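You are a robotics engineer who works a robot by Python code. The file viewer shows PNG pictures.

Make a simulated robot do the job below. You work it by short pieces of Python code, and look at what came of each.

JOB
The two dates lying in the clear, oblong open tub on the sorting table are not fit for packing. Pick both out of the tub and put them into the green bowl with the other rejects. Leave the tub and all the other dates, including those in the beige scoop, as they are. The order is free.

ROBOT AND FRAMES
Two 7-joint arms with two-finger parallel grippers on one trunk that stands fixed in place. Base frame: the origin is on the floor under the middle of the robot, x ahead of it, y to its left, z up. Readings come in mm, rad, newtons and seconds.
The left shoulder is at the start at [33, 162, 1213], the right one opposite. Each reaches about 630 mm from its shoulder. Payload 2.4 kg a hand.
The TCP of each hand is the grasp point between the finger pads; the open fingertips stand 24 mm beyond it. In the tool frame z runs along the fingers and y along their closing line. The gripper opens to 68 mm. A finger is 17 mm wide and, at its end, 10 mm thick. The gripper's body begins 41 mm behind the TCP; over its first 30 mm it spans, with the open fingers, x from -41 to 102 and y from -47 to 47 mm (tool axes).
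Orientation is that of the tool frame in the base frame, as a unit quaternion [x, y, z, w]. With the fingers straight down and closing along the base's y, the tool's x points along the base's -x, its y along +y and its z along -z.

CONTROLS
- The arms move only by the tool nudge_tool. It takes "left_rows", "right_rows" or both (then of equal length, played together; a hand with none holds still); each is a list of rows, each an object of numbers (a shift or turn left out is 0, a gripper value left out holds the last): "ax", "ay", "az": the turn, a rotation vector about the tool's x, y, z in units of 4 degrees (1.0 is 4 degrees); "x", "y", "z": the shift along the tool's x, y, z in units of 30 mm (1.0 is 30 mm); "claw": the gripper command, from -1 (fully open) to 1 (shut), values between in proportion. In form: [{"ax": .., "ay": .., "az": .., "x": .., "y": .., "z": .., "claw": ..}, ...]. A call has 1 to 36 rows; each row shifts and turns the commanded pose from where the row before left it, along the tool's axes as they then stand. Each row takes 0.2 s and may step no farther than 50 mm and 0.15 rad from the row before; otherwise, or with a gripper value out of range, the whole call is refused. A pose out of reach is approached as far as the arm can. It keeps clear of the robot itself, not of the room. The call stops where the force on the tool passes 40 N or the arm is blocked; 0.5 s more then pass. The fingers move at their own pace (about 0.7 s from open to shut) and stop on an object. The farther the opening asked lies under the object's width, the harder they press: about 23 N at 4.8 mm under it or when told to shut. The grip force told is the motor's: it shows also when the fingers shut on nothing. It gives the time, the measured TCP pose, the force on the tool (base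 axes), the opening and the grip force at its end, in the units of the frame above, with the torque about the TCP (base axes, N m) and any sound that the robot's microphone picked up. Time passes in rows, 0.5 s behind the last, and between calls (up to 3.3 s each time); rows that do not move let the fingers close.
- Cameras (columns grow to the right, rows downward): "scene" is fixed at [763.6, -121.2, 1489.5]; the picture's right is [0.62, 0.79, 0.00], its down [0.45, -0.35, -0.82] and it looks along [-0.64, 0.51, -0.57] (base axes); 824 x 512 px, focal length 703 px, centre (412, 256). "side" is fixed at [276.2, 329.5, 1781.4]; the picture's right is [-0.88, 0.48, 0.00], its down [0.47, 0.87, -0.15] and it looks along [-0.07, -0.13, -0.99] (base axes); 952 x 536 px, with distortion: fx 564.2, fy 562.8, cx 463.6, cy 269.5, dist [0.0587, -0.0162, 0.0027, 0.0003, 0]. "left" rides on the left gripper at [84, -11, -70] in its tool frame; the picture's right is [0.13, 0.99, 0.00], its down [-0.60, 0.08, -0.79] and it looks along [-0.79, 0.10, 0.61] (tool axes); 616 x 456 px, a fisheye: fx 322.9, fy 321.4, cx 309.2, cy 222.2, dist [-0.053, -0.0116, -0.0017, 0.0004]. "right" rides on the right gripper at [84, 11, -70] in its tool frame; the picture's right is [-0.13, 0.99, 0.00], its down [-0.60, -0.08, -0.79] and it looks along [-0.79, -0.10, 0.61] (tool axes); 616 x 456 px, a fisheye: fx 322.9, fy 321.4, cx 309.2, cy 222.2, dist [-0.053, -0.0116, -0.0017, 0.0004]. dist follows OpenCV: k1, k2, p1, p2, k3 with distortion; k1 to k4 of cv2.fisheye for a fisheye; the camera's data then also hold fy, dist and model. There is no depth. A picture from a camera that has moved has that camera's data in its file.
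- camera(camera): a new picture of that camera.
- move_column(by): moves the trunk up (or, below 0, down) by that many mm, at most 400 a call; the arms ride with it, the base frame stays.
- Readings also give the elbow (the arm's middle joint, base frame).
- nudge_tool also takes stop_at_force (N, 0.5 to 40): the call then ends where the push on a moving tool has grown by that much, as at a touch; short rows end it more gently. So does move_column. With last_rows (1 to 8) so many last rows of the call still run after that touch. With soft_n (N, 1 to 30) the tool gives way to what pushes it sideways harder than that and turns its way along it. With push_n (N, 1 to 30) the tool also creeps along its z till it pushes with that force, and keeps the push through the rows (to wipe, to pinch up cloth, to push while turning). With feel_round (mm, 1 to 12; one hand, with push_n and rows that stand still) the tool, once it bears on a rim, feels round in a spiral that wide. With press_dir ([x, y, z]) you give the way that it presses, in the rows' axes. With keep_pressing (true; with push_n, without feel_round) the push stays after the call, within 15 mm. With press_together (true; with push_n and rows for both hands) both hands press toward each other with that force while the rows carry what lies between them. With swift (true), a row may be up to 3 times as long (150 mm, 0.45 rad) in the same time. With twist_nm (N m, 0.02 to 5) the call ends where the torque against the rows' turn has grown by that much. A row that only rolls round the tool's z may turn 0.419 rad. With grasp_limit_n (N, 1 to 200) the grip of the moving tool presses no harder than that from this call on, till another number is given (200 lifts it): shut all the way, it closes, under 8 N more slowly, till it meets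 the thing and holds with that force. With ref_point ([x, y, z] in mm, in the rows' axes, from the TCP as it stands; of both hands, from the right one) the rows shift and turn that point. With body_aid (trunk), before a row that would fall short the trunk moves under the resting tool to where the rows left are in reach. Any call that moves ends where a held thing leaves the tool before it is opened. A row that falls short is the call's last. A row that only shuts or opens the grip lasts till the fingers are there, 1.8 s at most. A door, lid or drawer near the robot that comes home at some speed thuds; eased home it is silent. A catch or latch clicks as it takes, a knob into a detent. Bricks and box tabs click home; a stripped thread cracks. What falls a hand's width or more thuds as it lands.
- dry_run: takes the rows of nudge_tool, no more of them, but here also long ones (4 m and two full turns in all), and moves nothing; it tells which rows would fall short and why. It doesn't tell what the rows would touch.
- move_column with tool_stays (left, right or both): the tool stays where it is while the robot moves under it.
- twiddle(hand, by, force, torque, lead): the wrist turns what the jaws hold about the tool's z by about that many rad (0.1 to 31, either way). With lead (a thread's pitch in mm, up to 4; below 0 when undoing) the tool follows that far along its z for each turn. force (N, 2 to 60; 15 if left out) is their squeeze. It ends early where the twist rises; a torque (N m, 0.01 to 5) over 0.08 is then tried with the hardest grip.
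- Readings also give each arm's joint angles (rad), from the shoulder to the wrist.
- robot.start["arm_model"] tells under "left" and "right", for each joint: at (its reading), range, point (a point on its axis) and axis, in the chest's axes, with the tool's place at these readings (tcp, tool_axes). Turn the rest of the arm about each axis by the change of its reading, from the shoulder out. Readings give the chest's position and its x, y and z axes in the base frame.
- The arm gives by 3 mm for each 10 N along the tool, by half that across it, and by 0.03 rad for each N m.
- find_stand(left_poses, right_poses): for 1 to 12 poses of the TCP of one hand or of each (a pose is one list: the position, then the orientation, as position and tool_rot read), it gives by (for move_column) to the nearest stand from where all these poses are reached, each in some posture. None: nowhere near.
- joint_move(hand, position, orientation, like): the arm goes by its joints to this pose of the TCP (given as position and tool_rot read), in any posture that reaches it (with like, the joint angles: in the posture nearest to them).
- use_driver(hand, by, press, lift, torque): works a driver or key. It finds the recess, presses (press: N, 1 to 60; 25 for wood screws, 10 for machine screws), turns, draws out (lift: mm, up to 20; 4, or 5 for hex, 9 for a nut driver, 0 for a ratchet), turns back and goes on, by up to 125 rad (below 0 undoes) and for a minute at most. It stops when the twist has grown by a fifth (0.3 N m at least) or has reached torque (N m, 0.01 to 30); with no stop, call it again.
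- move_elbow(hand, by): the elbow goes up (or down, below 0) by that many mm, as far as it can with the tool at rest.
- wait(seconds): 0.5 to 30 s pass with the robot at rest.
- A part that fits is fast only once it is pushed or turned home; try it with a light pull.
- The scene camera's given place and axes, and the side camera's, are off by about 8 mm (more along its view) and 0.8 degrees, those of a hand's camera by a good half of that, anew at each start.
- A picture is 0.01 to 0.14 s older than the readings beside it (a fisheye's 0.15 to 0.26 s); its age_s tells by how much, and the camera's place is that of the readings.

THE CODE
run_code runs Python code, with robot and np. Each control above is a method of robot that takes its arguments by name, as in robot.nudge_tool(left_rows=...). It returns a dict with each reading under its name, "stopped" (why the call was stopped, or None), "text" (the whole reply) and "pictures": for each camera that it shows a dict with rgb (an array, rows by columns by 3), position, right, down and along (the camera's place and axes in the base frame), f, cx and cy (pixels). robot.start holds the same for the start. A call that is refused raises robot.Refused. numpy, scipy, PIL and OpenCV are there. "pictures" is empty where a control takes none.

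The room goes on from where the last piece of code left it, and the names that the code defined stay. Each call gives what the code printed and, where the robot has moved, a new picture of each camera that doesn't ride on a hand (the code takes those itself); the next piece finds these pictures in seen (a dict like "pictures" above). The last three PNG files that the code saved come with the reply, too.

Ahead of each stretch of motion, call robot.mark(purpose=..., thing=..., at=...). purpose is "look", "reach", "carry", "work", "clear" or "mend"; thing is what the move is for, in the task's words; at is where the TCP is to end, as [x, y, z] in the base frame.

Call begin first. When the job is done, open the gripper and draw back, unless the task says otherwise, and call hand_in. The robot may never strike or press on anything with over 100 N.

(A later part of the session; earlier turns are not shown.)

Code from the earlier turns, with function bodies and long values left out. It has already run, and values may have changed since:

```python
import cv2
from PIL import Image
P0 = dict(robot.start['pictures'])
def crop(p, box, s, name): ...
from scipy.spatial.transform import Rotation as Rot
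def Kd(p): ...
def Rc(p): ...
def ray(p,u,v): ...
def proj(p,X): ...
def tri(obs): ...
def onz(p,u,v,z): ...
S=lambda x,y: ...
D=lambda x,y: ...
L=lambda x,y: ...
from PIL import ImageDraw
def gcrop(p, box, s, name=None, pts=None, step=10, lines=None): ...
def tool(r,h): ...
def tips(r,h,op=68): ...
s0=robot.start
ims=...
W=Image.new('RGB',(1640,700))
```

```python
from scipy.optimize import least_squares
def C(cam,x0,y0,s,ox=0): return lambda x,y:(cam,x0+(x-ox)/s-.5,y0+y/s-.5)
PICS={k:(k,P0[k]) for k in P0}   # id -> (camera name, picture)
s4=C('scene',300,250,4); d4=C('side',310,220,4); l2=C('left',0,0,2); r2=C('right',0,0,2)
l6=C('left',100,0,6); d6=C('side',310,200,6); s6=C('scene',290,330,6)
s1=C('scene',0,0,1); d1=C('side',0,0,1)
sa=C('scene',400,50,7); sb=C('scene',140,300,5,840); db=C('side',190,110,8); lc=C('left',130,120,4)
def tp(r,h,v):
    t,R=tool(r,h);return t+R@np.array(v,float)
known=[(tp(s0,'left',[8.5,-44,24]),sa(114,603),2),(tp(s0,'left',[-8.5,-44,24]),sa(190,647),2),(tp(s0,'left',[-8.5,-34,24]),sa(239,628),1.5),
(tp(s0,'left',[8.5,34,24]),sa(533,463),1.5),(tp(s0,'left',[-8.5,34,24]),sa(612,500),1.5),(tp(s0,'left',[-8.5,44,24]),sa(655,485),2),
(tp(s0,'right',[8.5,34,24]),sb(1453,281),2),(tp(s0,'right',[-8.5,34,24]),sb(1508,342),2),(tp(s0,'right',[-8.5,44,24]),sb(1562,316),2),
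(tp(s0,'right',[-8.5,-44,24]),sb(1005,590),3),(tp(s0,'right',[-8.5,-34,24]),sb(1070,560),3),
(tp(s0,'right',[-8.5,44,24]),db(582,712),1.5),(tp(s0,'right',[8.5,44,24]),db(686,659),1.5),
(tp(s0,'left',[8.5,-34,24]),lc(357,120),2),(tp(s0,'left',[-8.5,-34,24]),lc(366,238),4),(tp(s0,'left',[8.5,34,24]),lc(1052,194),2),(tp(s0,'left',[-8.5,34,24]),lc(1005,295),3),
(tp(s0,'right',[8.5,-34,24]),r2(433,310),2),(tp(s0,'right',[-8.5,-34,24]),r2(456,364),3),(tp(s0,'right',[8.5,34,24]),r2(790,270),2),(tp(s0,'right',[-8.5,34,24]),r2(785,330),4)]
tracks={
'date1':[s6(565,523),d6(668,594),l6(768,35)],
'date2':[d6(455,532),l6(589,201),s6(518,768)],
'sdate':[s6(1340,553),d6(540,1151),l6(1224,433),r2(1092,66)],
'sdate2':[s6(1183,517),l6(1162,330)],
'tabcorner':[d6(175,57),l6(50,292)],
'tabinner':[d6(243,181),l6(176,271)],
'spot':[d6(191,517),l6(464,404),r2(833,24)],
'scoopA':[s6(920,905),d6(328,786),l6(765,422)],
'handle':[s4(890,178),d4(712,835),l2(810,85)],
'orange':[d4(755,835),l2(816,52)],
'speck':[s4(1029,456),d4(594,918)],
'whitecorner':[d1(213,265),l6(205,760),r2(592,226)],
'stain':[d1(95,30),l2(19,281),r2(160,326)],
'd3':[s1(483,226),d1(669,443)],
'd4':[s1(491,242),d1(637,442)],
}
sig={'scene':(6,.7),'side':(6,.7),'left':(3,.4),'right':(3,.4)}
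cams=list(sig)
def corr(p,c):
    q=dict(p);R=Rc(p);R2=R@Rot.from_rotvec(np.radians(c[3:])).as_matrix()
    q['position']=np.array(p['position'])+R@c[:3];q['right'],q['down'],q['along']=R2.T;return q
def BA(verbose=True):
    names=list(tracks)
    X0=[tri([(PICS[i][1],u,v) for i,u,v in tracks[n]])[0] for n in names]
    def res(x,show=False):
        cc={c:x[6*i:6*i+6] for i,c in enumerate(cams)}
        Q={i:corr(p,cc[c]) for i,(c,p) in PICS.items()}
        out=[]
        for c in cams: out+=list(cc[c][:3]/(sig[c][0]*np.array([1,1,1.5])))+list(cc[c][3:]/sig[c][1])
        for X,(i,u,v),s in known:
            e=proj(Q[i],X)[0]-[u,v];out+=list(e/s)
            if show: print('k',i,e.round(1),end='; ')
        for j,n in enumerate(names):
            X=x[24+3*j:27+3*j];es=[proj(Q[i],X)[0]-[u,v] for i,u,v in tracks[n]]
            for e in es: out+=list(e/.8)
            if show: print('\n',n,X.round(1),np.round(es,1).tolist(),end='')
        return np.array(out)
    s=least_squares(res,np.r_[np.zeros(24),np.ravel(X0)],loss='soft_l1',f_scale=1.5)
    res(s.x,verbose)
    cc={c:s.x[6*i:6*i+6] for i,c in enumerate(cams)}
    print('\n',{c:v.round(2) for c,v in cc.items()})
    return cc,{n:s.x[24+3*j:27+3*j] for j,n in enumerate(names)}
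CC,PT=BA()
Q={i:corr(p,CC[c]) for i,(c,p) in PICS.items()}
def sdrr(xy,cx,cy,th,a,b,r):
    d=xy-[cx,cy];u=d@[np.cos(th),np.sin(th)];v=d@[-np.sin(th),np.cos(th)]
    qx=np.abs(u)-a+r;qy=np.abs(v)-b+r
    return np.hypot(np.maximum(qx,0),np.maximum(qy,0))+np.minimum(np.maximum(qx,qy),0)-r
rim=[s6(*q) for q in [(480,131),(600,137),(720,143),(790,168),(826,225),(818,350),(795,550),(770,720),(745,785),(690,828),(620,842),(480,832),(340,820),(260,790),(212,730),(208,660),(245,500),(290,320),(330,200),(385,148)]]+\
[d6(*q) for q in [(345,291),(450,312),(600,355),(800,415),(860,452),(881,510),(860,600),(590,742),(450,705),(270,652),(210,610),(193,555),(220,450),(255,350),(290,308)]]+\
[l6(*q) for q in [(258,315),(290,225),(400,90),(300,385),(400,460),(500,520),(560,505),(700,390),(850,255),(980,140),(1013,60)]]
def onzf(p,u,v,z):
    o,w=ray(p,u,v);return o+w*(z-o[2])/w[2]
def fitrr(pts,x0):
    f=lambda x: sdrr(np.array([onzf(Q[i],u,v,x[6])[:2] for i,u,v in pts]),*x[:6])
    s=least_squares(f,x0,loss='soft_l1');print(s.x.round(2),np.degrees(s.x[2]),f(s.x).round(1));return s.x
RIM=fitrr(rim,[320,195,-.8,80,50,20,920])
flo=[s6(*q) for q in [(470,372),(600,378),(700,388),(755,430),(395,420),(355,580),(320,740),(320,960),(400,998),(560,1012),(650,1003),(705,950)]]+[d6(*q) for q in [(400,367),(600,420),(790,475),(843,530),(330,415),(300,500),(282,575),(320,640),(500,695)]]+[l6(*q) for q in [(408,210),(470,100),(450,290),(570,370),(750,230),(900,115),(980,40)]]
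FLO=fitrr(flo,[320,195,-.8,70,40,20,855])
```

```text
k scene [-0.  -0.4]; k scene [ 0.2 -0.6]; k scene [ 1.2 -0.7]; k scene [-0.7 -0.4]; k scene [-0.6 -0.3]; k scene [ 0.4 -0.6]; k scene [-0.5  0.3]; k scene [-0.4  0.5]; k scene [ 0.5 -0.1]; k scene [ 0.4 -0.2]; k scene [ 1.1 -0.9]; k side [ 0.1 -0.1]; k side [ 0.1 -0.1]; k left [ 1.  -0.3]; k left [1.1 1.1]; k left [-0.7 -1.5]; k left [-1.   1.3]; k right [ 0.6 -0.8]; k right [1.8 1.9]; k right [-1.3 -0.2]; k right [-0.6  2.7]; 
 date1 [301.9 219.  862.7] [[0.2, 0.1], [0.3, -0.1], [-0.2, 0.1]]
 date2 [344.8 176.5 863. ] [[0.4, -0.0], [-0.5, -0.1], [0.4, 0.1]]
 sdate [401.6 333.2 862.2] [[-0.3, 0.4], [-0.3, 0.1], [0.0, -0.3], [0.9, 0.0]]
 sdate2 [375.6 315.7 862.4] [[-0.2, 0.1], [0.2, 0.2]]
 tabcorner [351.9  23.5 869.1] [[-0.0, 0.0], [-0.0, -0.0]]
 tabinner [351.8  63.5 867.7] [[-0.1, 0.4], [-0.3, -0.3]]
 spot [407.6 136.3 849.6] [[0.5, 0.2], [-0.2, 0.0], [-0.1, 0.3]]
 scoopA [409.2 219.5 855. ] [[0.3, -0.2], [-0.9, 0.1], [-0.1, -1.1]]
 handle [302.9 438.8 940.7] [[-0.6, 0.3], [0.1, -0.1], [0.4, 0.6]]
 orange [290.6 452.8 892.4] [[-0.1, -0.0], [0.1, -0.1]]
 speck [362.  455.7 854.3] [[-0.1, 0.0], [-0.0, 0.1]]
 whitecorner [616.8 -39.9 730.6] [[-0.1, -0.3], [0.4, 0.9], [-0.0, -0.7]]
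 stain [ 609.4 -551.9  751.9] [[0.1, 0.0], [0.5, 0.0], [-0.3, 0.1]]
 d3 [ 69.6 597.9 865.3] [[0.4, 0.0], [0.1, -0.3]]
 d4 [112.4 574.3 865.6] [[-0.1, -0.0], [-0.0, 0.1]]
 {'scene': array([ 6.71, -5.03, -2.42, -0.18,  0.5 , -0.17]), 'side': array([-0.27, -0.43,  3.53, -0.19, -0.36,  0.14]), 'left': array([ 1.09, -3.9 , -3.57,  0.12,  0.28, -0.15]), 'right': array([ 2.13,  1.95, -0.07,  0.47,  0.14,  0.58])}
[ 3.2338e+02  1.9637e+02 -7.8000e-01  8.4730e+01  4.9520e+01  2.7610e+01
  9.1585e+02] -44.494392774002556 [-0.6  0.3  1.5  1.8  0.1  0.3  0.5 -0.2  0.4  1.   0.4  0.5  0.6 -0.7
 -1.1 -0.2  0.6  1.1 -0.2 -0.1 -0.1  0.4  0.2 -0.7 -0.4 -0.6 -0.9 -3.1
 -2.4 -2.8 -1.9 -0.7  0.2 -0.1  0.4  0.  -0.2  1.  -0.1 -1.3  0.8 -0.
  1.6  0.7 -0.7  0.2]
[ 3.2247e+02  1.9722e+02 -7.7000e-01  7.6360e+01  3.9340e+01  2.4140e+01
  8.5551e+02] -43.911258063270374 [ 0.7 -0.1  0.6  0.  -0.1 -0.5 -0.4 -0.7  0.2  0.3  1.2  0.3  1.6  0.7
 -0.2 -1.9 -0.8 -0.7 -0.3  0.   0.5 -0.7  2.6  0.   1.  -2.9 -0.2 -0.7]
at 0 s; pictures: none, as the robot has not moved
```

```python
np.set_printoptions(suppress=True,linewidth=160)
def blob(p,X,thr=120,rad=30):
    g=np.asarray(p['rgb']).astype(np.uint8).min(2)
    m=(g<thr).astype(np.uint8)
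    m=cv2.morphologyEx(m,cv2.MORPH_CLOSE,np.ones((3,3),np.uint8))
    cs,_=cv2.findContours(m,cv2.RETR_LIST,cv2.CHAIN_APPROX_NONE)
    uv=proj(p,X)[0]
    cs=[c for c in cs if cv2.pointPolygonTest(c,(float(uv[0]),float(uv[1])),False)>=0 and 80<cv2.contourArea(c)<12000]
    c=max(cs,key=cv2.contourArea)[:,0]
    W=np.array([onzf(p,u,v,X[2])[:2] for u,v in c],np.float32)
    M=cv2.moments(W);cx,cy=M['m10']/M['m00'],M['m01']/M['m00']
    th=.5*np.arctan2(2*M['mu11'],M['mu20']-M['mu02'])
    a=(W-[cx,cy])@[np.cos(th),np.sin(th)];b=(W-[cx,cy])@[-np.sin(th),np.cos(th)]
    return np.round([cx,cy,np.degrees(th),np.ptp(a),np.ptp(b)],1)
for n in ['date1','date2']:
    for c in ['scene','side','left']:
        try: print(n,c,blob(Q[c],PT[n]))
        except Exception as e: print(n,c,'-')
bp=[s4(*q) for q in [(662,205),(700,128),(780,93),(860,84),(960,100),(1040,155),(1075,230),(1050,292),(980,335),(760,320),(700,275)]]+[d4(*q) for q in [(598,840),(620,930),(690,1005),(790,1031),(890,995),(950,925),(968,840),(945,750),(880,682)]]+[l2(*q) for q in [(723,40),(830,140),(890,122),(929,50),(790,132)]]
f=lambda x: np.linalg.norm(np.array([onzf(Q[i],u,v,x[2])[:2] for i,u,v in bp])-x[:2],axis=1)-x[3]
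s=least_squares(f,[280,455,905,70]);BOWL=s.x;print('bowl',s.x.round(1),f(s.x).round(1))
from scipy.spatial.transform import Slerp
from scipy.interpolate import PchipInterpolator
R0=Rot.from_quat([0,1,0,0])
def Ryaw(d): return Rot.from_euler('z',d,degrees=True)*R0
claw=lambda mm: float(np.clip(1-2*mm/68,-1,1))
def bez(P,s):
    P=[np.array(p,float) for p in P]
    while len(P)>1: P=[(1-s)*a+s*b for a,b in zip(P,P[1:])]
    return P[0]
def plan(r,ctrl,Rt,n,op=None,rs=(0,1),h='left'):
    p=np.array(r[h+'_position'],float);R=Rot.from_quat(r[h+'_tool_rot'])
    pts=np.array([bez([p]+list(ctrl),s) for s in np.linspace(0,1,400)])
    return rows_along(pts,R,Rt,n,op,rs)
def rows_along(pts,R,Rt,n,op=None,rs=(0,1)):
    p=pts[0]
    Ls=np.r_[0,np.cumsum(np.linalg.norm(np.diff(pts,axis=0),axis=1))]
    sl=Slerp([0,1],Rot.concatenate([R,Rt]));rows=[];path=[]
    for k in range(1,n+1):
        t=k/n;s=t*t*(3-2*t)
        q=np.array([np.interp(s*Ls[-1],Ls,pts[:,i]) for i in range(3)])
        Rq=sl(float(np.clip((s-rs[0])/(rs[1]-rs[0]),0,1)))
        d=R.inv().apply(q-p)/30;a=np.degrees((R.inv()*Rq).as_rotvec())/4
        row=dict(zip(['x','y','z','ax','ay','az'],map(float,np.r_[d,a])))
        if op is not None: row['claw']=claw(op)
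        rows.append(row);path.append(q);p,R=q,Rq
    return rows,np.array(path)
rows,path=plan(s0,[(300,222,1110),(302,219,965)],Ryaw(-44),14,op=40)
print(path.round(0))
print(robot.dry_run(left_rows=rows+[{'z':83/30}])['text'])
q=list(Ryaw(-44).as_quat())
print(robot.find_stand(left_poses=[[302,219,882]+q,[345,176,882]+q,[262,475,925]+q,[262,475,1000]+q])['text'])
```

```text
date1 scene [301.9 218.8 -44.3  48.6  19.3]
date1 side -
date1 left [305.  217.7 -51.1  40.7  19.8]
date2 scene [339.7 181.1 -47.2  27.7  18.9]
date2 side [344.7 176.  -46.2  38.9  17.7]
date2 left [344.7 177.  -45.6  39.7  17. ]
bowl [281.7 456.1 907.6  68.9] [ 0.1 -0.5 -0.9  0.8  3.2 -0.2 -1.  -0.3  1.1  2.3  0.1 -0.5 -0.2 -0.2 -0.6 -1.  -0.   0.1  0.1 -1.2 -0.9  0.3 -0.  -0.  -0.3]
[[ 289.  322. 1220.]
 [ 290.  314. 1212.]
 [ 291.  303. 1198.]
 [ 293.  289. 1179.]
 [ 294.  275. 1157.]
 [ 296.  260. 1132.]
 [ 298.  248. 1104.]
 [ 299.  237. 1076.]
 [ 300.  229. 1047.]
 [ 301.  224. 1021.]
 [ 301.  221.  999.]
 [ 302.  220.  981.]
 [ 302.  219.  969.]
 [ 302.  219.  965.]]
left hand would fall short: row 15 (row 15: joint 1, 2 at its end (1 is at the shoulder); short by 10.0 mm and 0.0 rad; another posture of the arm reaches the last pose; with body_aid the robot looks for a place from which the rows are in reach)
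by: -100.0
at 0 s; pictures: scene, side
```

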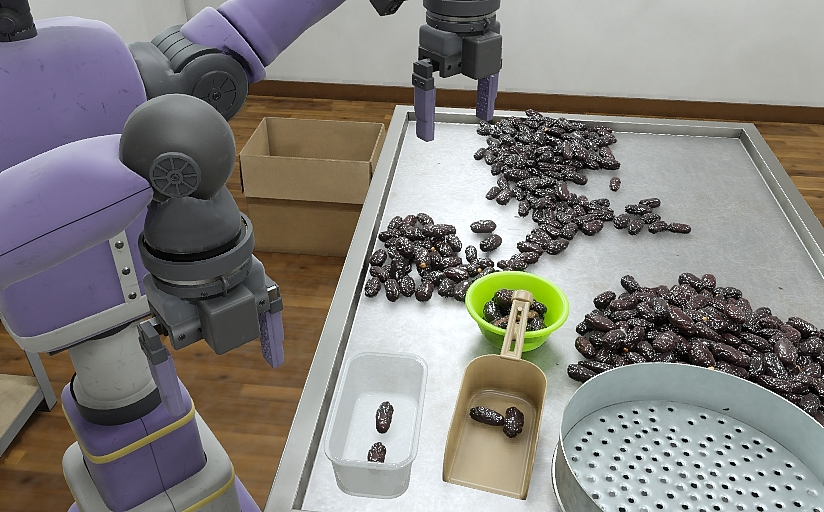

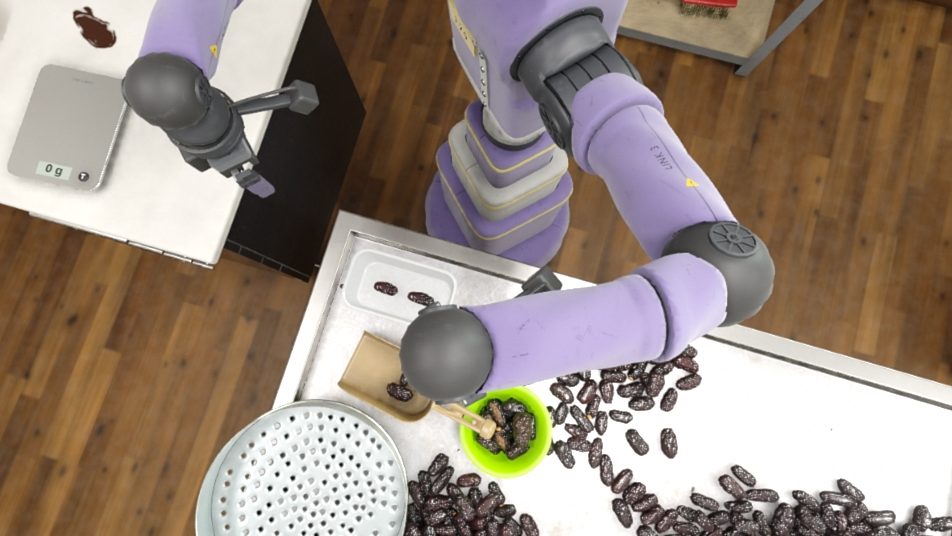

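```python
def longrows(r,poses,h='left'):
    p=np.array(r[h+'_position'],float);R=Rot.from_quat(r[h+'_tool_rot']);rows=[]
    for q,Rq in poses:
        q=np.array(q,float)
        d=R.inv().apply(q-p)/30;a=np.degrees((R.inv()*Rq).as_rotvec())/4
        rows.append(dict(zip(['x','y','z','ax','ay','az'],map(float,np.r_[d,a]))));p,R=q,Rq
    return rows
for d in [100,130,160,200]:
  for yb in [-44,-90]:
    Rg=Ryaw(-44);Rb=Ryaw(yb)
    seq=[((302,219,965),Rg),((302,219,880),Rg),((302,219,1000),Rg),((258,470,1000),Rb),((258,470,920),Rb),((258,470,1000),Rb),((345,176,1000),Rg),((345,176,880),Rg),((345,176,1000),Rg),((275,485,1000),Rb),((275,485,920),Rb),((275,485,1050),Rb)]
    print(d,yb,robot.dry_run(left_rows=longrows(s0,[(np.array(p)+[0,0,d],R) for p,R in seq]))['text'])
def grid(p,z,xs,ys):
    return [proj(p,[[x,y,z] for y in ys]) for x in xs]+[proj(p,[[x,y,z] for x in xs]) for y in ys]
gcrop(Q['side'],(440,370,570,490),8,'a.png',lines=grid(Q['side'],890,[240,260,280,300,320],[420,440,460,480,500]))
gcrop(Q['scene'],(455,260,580,365),9,'b.png')
gcrop(Q['left'],(340,0,480,85),9,'c.png')
```

```text
100 -44 every row is in reach
100 -90 every row is in reach
130 -44 every row is in reach
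130 -90 every row is in reach
160 -44 every row is in reach
160 -90 every row is in reach
200 -44 every row is in reach
200 -90 every row is in reach
at 0 s; pictures: scene, side, a.png, b.png, c.png
```

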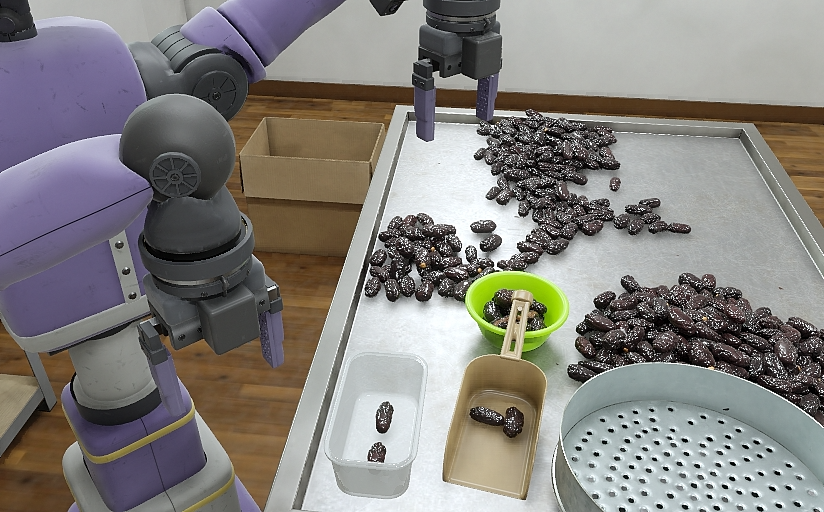

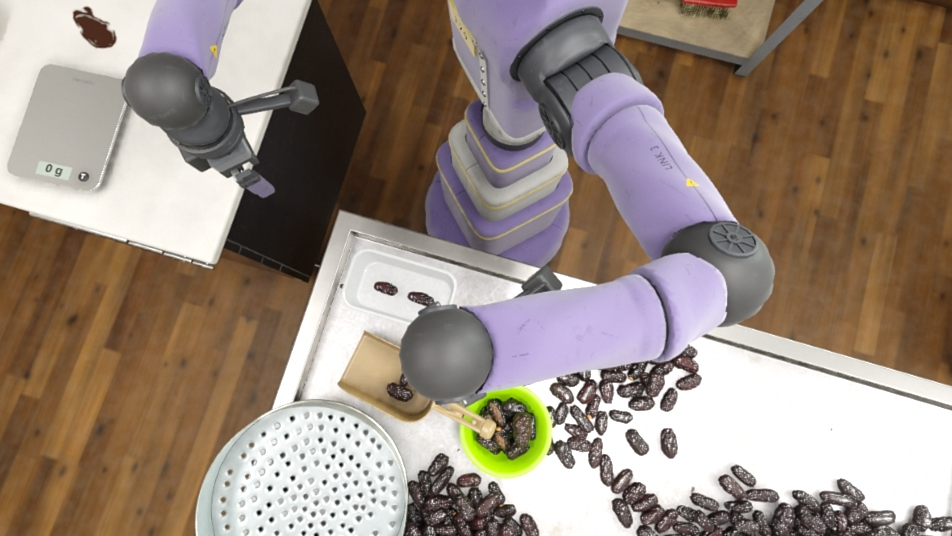

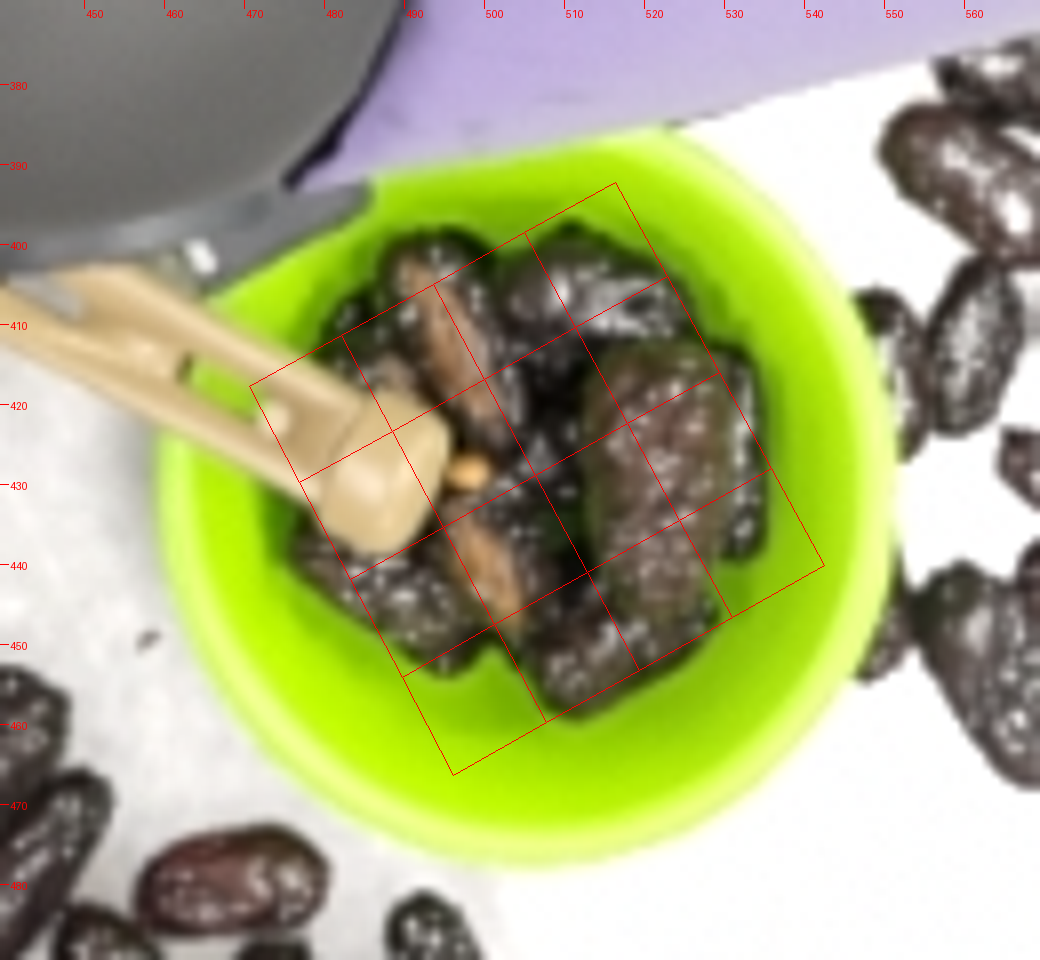

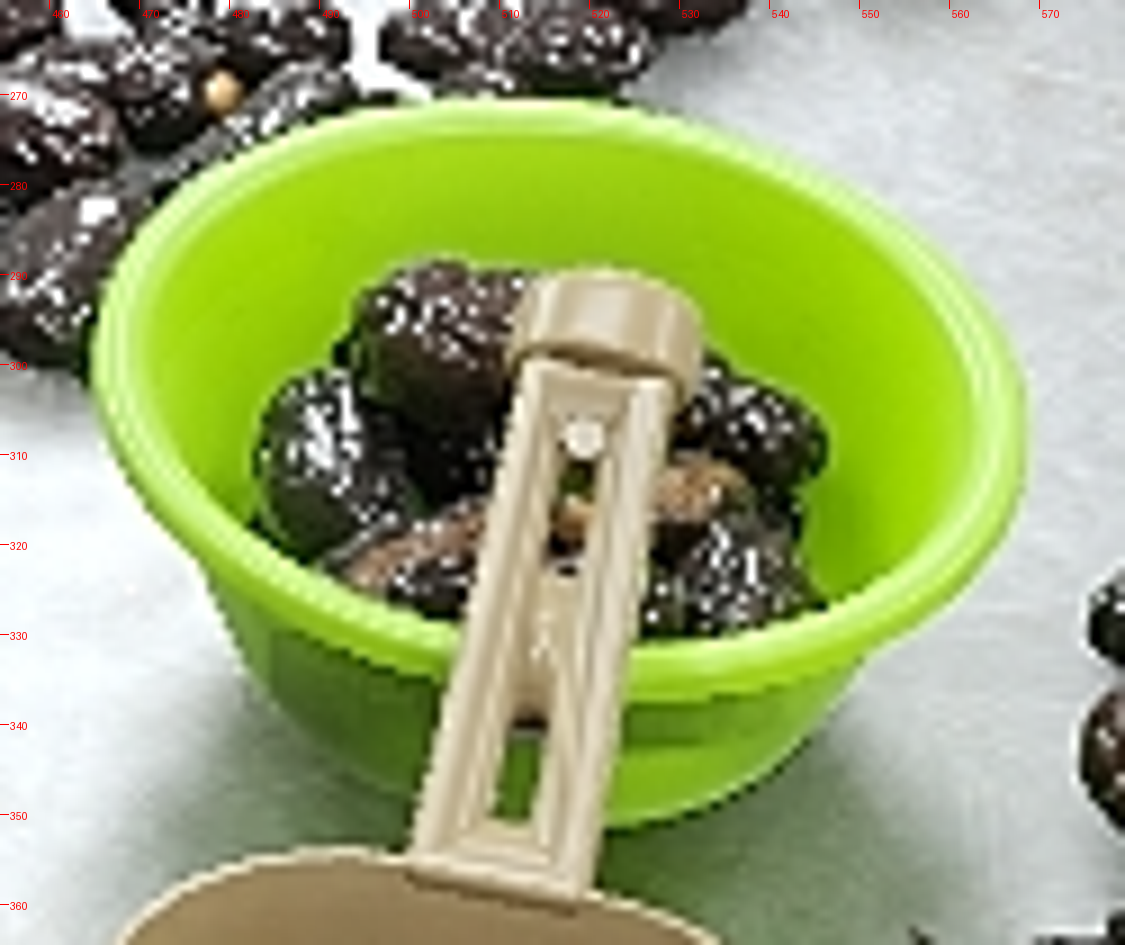

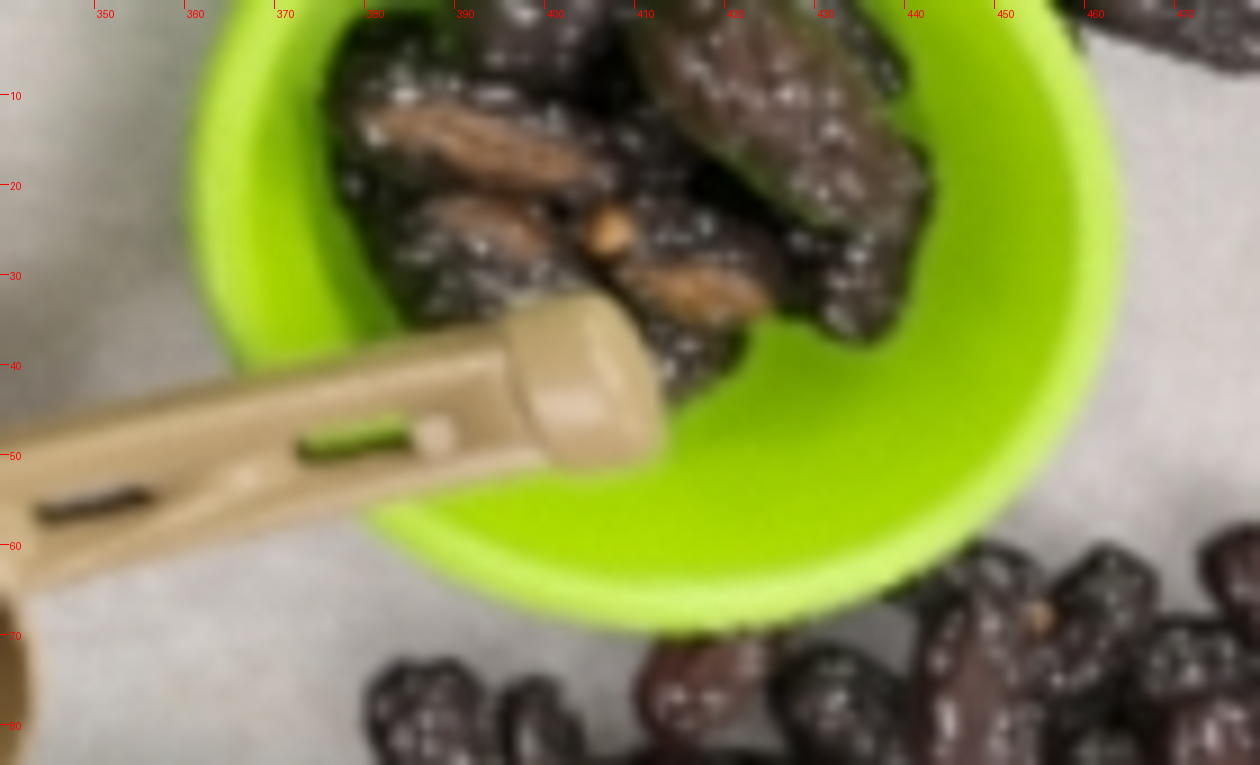

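```python
def show(r):
    print({k:r[k] for k in ['t','stopped','left_position','left_tool_rot','left_wrist_force','left_opening','left_finger_force','left_joint angles','right_position'] if k in r})
    for l in r['text'].split('\n'):
        if not l.startswith(('left_','right_','t:','chest','trunk')): print(l)
robot.mark(purpose='reach',thing='first date in the clear tub',at=[302,219,882])
r=robot.move_column(by=-120);show(r)
P1=robot.camera(camera='left')['pictures']['left']; r1=r
assert r['stopped'] is None
rows,path=plan(r,[(301,225,1060),(302,219,965)],Ryaw(-44.5),11,op=40)
r=robot.nudge_tool(left_rows=rows);show(r);r2_=r
P2=robot.camera(camera='left')['pictures']['left']
q2=corr(P2,CC['left'])
gcrop(q2,(0,0,616,456),2.5,'a.png',pts=proj(q2,[PT['date1'],PT['date2'],PT['sdate'],PT['tabcorner'],PT['tabinner']]),step=50)
gcrop(P1,(0,0,616,456),2.5,'b.png',step=50)
```

```text
{'t': 2.0, 'stopped': None, 'left_position': [288.9, 324.2, 1102.9], 'left_tool_rot': [0.001, 1.0, -0.001, 0.001], 'left_wrist_force': [0.0, -0.9, -0.3], 'left_opening': 68.1, 'left_finger_force': 0.0, 'left_joint angles': [0.098, 2.061, 0.353, 1.745, 2.122, -1.773, 0.325], 'right_position': [395.5, 8.8, 1027.5]}
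{'t': 4.6, 'stopped': None, 'left_position': [302.6, 219.6, 962.3], 'left_tool_rot': [0.376, 0.927, 0.001, -0.001], 'left_wrist_force': [0.6, -0.6, 0.3], 'left_opening': 40.4, 'left_finger_force': 0.1, 'left_joint angles': [-0.412, 2.155, 0.476, 2.189, 1.92, -1.194, 0.066], 'right_position': [395.1, 9.0, 1027.0]}
left joints allow a turn about the tool's z of: [3.142, -3.142]
at 5 s; pictures: scene, side, a.png, b.png
```

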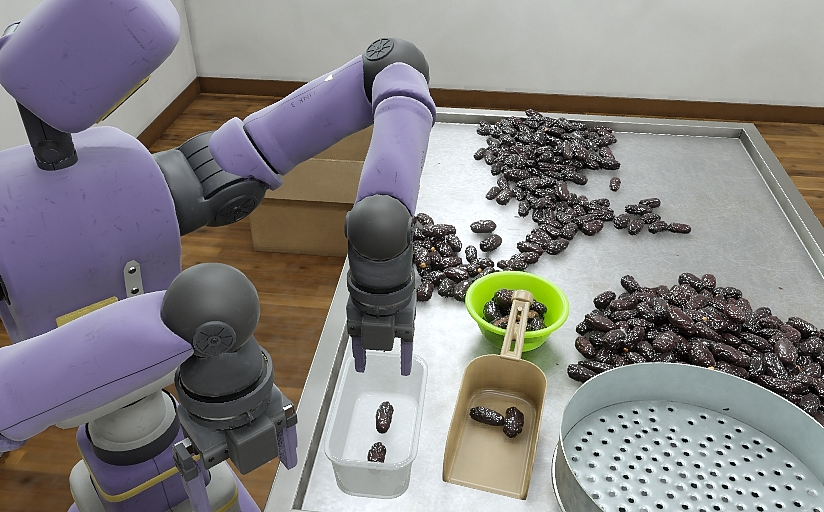

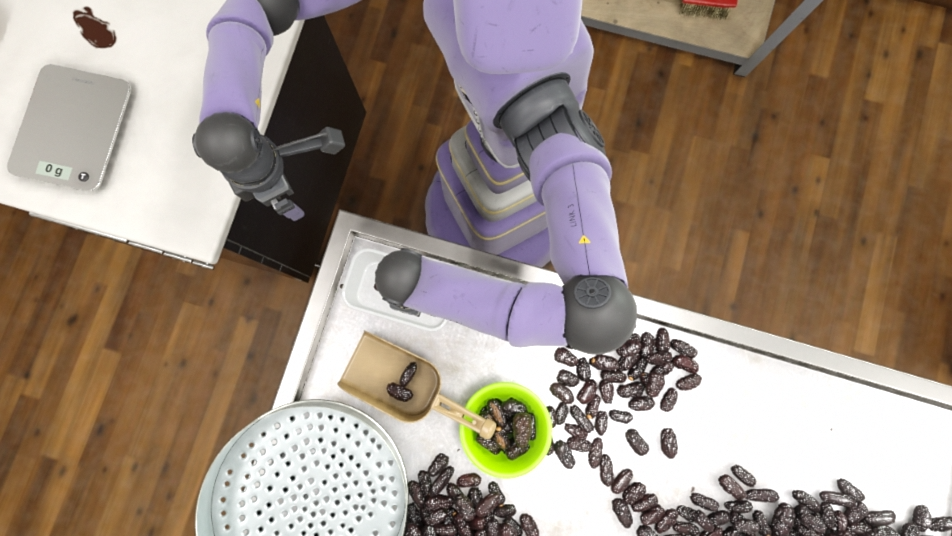

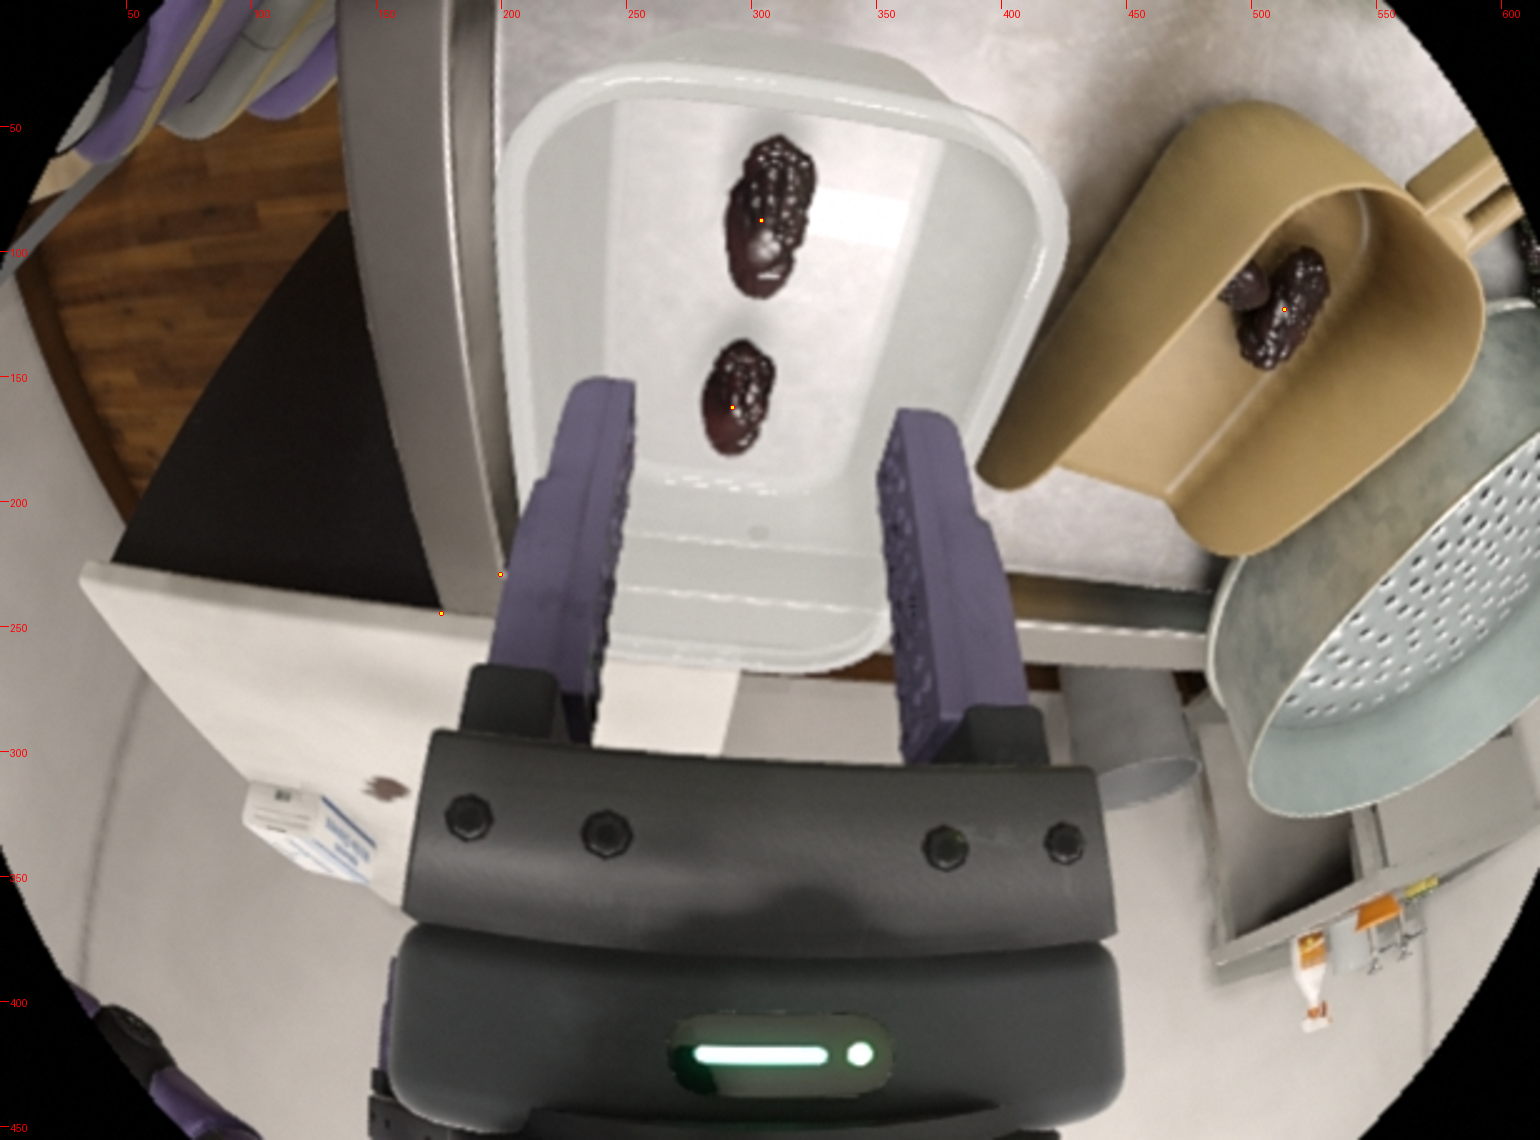

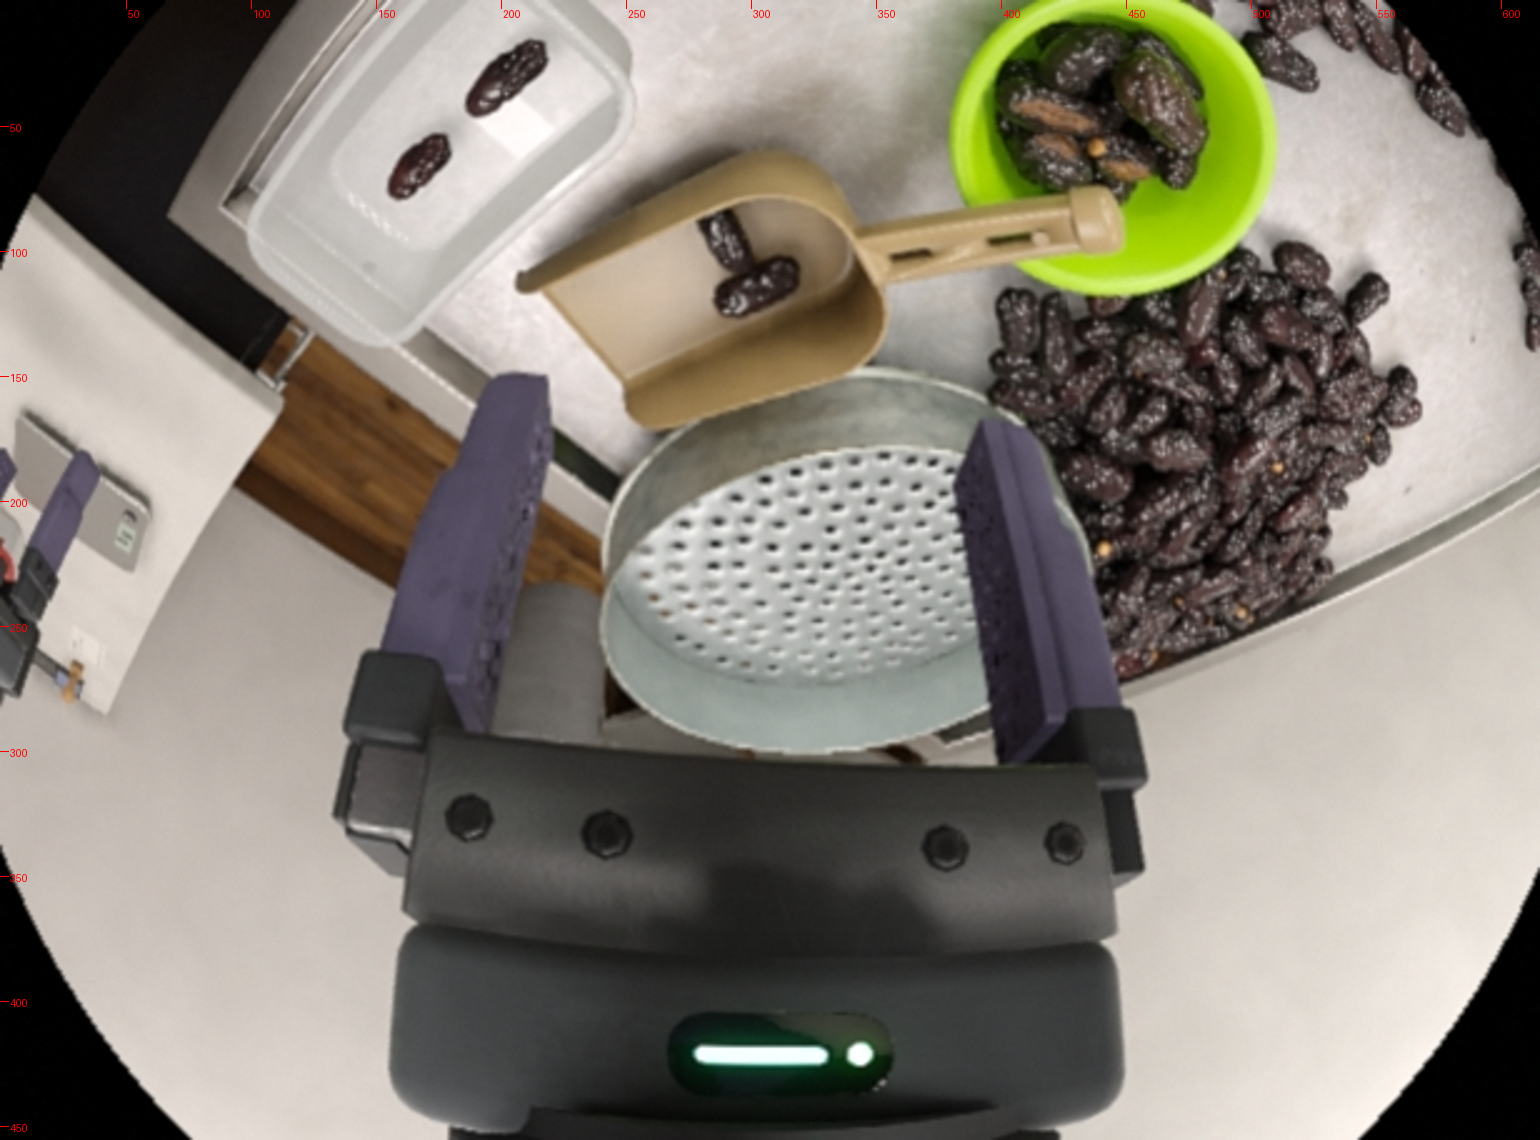

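```python
PICS['L1']=('left',P1);PICS['L2']=('left',P2)
a1=C('L1',0,0,2.5);a2=C('L2',0,0,2.5)
tracks['date1']=[s6(565,523),d6(668,594),a1(506,78),a2(769,218)]
tracks['date2']=[d6(455,532),l6(589,201),a1(420,166),a2(738,398)]
tracks['sdate']+=[a1(757,286),a2(1284,309)]
tracks['tabcorner']+=[a1(166,216),a2(441,610)]
tracks['tabinner']+=[a1(221,206)]
tracks['spot']+=[a1(369,268),a2(758,533)]
tracks['orange']+=[a1(1097,148)]
tracks['handle']+=[a1(1100,218)]
tracks['whitecorner']+=[a1(284,402),a2(80,580)]
tracks['stain']+=[a2(384,788)]
d8=C('side',440,370,8);s9=C('scene',455,260,9);l9=C('left',340,0,9)
tracks['rivet']=[d8(275,418),s9(583,437),l9(432,436),a1(1041,239)]
tracks['big']=[d8(657,478),a1(1160,100),l9(785,105)]
tracks['brownA']=[d8(452,340),a1(1053,115),l9(485,145)]
tracks['brownB']=[d8(482,565),a1(1127,164),l9(697,293)]
tracks['dk']=[d8(600,288),a1(1085,58),s9(335,465)]
CC,PT=BA()
Q={i:corr(p,CC[c]) for i,(c,p) in PICS.items()}
rim2=rim+[a2(*q) for q in [(660,61),(580,80),(520,125),(498,200),(500,330),(512,450),(800,71),(920,98),(1010,132),(1060,190),(1068,250),(1030,360),(985,450),(780,673),(680,668),(850,662)]]+[a1(*q) for q in [(247,235),(290,140),(370,25),(290,300),(380,346),(440,305),(540,200),(636,105),(600,35)]]
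RIM=fitrr(rim2,RIM)
flo2=flo+[a2(*q) for q in [(612,130),(606,300),(940,160),(900,300),(860,430)]]
FLO=fitrr(flo2,FLO)
for n in ['date1','date2']:
    for c in ['L1','L2']: print(n,c,blob(Q[c],PT[n]))
qs=corr(seen['scene'],CC['scene'])
gcrop(qs,(320,290,450,440),7,'a.png',pts=proj(qs,tips(r,'left',40.4)))
```

```text
k scene [-0.1 -0.7]; k scene [ 0.2 -0.8]; k scene [ 1.2 -0.9]; k scene [-0.7 -0.8]; k scene [-0.7 -0.6]; k scene [ 0.3 -1. ]; k scene [-0.5  0.4]; k scene [-0.5  0.6]; k scene [0.3 0.1]; k scene [ 0.7 -0.1]; k scene [ 1.4 -0.8]; k side [ 0.4 -0.4]; k side [ 0.3 -0.3]; k left [ 2.2 -1.1]; k left [1.8 0.5]; k left [ 0.1 -1.5]; k left [-0.5  1.3]; k right [ 0.3 -0.9]; k right [1.6 1.9]; k right [-0.7 -0.4]; k right [-0.   2.8]; 
 date1 [302.9 219.9 860.2] [[0.7, -0.1], [-0.1, -0.1], [0.2, 0.6], [-0.6, -0.2]]
 date2 [346.3 177.2 857.6] [[0.1, 0.2], [0.3, -0.0], [-0.2, 0.7], [-0.3, -0.2]]
 sdate [402.2 334.9 859.8] [[-0.1, -0.0], [-0.4, -0.3], [-0.1, 0.3], [0.9, -0.0], [-0.1, 1.5], [-0.4, -1.0]]
 sdate2 [375.8 317.2 858.9] [[-0.3, 0.1], [0.3, 0.3]]
 tabcorner [353.   23.3 866.5] [[0.0, 0.0], [-0.2, -0.3], [-0.2, -0.1], [0.3, 0.1]]
 tabinner [353.1  64.  865.3] [[-0.2, 0.5], [-0.2, -0.3], [-0.2, -0.1]]
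 spot [409.  137.2 846.2] [[0.6, 0.3], [-0.1, 0.1], [0.0, 0.6], [-0.3, 0.2], [-0.3, -0.3]]
 scoopA [409.9 220.6 851.9] [[0.5, -0.2], [-0.7, -0.2], [-0.1, -1.0]]
 handle [301.6 441.7 934.3] [[-0.8, 1.6], [0.6, -0.7], [0.6, -0.3], [0.2, 2.3]]
 orange [290.6 457.4 879.1] [[-0.2, 0.2], [-0.2, -0.7], [0.2, 0.3]]
 speck [362.  458.7 849.9] [[0.2, -0.0], [0.1, -0.3]]
 whitecorner [624.4 -43.9 715.4] [[-0.1, -0.2], [0.3, -0.0], [-1.2, -1.3], [0.4, -0.9], [263.2, 23.5]]
 stain [ 616.2 -560.8  742.5] [[-0.0, -0.1], [-0.3, -0.5], [0.4, 0.2], [-0.1, 0.1]]
 d3 [ 66.2 602.6 857.8] [[0.4, 0.0], [0.1, -0.4]]
 d4 [109.6 578.6 858.6] [[0.0, 0.0], [0.0, -0.0]]
 rivet [315.8 424.2 931.1] [[-0.2, -0.7], [0.0, 0.3], [0.3, -0.6], [0.2, 0.6]]
 big [259.2 476.  880.7] [[0.2, 0.4], [0.1, 0.6], [-0.7, -1.3]]
 brownA [281.8 434.7 878.9] [[-0.1, 0.3], [0.3, 0.2], [-0.6, -0.5]]
 brownB [296.3 475.3 873.8] [[0.5, 0.3], [-0.7, 1.0], [0.2, -1.4]]
 dk [252.7 440.6 876.7] [[-0.5, 0.9], [0.1, -0.1], [-0.8, -0.0]]
 {'scene': array([ 6.81, -9.13, -3.77, -0.56,  0.51, -0.29]), 'side': array([ 2.92, -1.88, -0.35, -0.34, -0.51,  0.03]), 'left': array([-0.35, -3.28, -3.59,  0.34,  0.77, -0.26]), 'right': array([2.11, 1.9 , 0.6 , 0.5 , 0.14, 0.57])}
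[323.9  196.95  -0.78  85.41  49.63  28.96 914.01] -44.72655282738731 [-1.9 -1.   0.5  1.3 -0.2  0.1  0.5 -0.1  0.8  1.1  0.2  0.2  0.5 -0.3 -0.7 -0.2  0.8  1.5  0.2 -0.3 -0.2  0.1  0.2 -0.3  0.5  0.1 -0.5 -2.9 -1.9 -2.  -1.3
 -0.9 -0.4 -0.4  0.3  0.1 -0.5  1.2 -0.4 -2.   1.   0.5  1.7  0.2 -1.4  0.  -0.1 -0.5 -0.4 -1.7 -0.8 -0.8  0.6 -0.4 -0.2  0.6  0.8  1.7  0.9  0.3  1.8  0.
 -0.9  1.8  5.2  1.8 -1.  -2.2 -5.9  0.8  3.4]
[323.53 197.8   -0.77  76.29  39.62  24.43 852.94] -44.03656599239707 [ 0.8 -0.1  0.5 -0.4  0.4 -0.1 -0.1 -0.2  0.4  0.3  1.  -0.   1.4  0.7  0.1 -0.7 -0.8 -0.8 -0.3  0.2  0.5 -0.6  2.9 -0.1  0.6 -3.6 -1.4 -1.4 -2.  -2.   0.8
  0.7  0.2]
date1 L1 [302.2 219.3 -45.8  44.9  18.5]
date1 L2 [303.3 219.5 -45.2  46.4  19.3]
date2 L1 [345.7 176.7 -45.4  42.6  18.9]
date2 L2 [347.1 176.3 -44.9  44.7  19.2]
at 5 s; pictures: a.png
```

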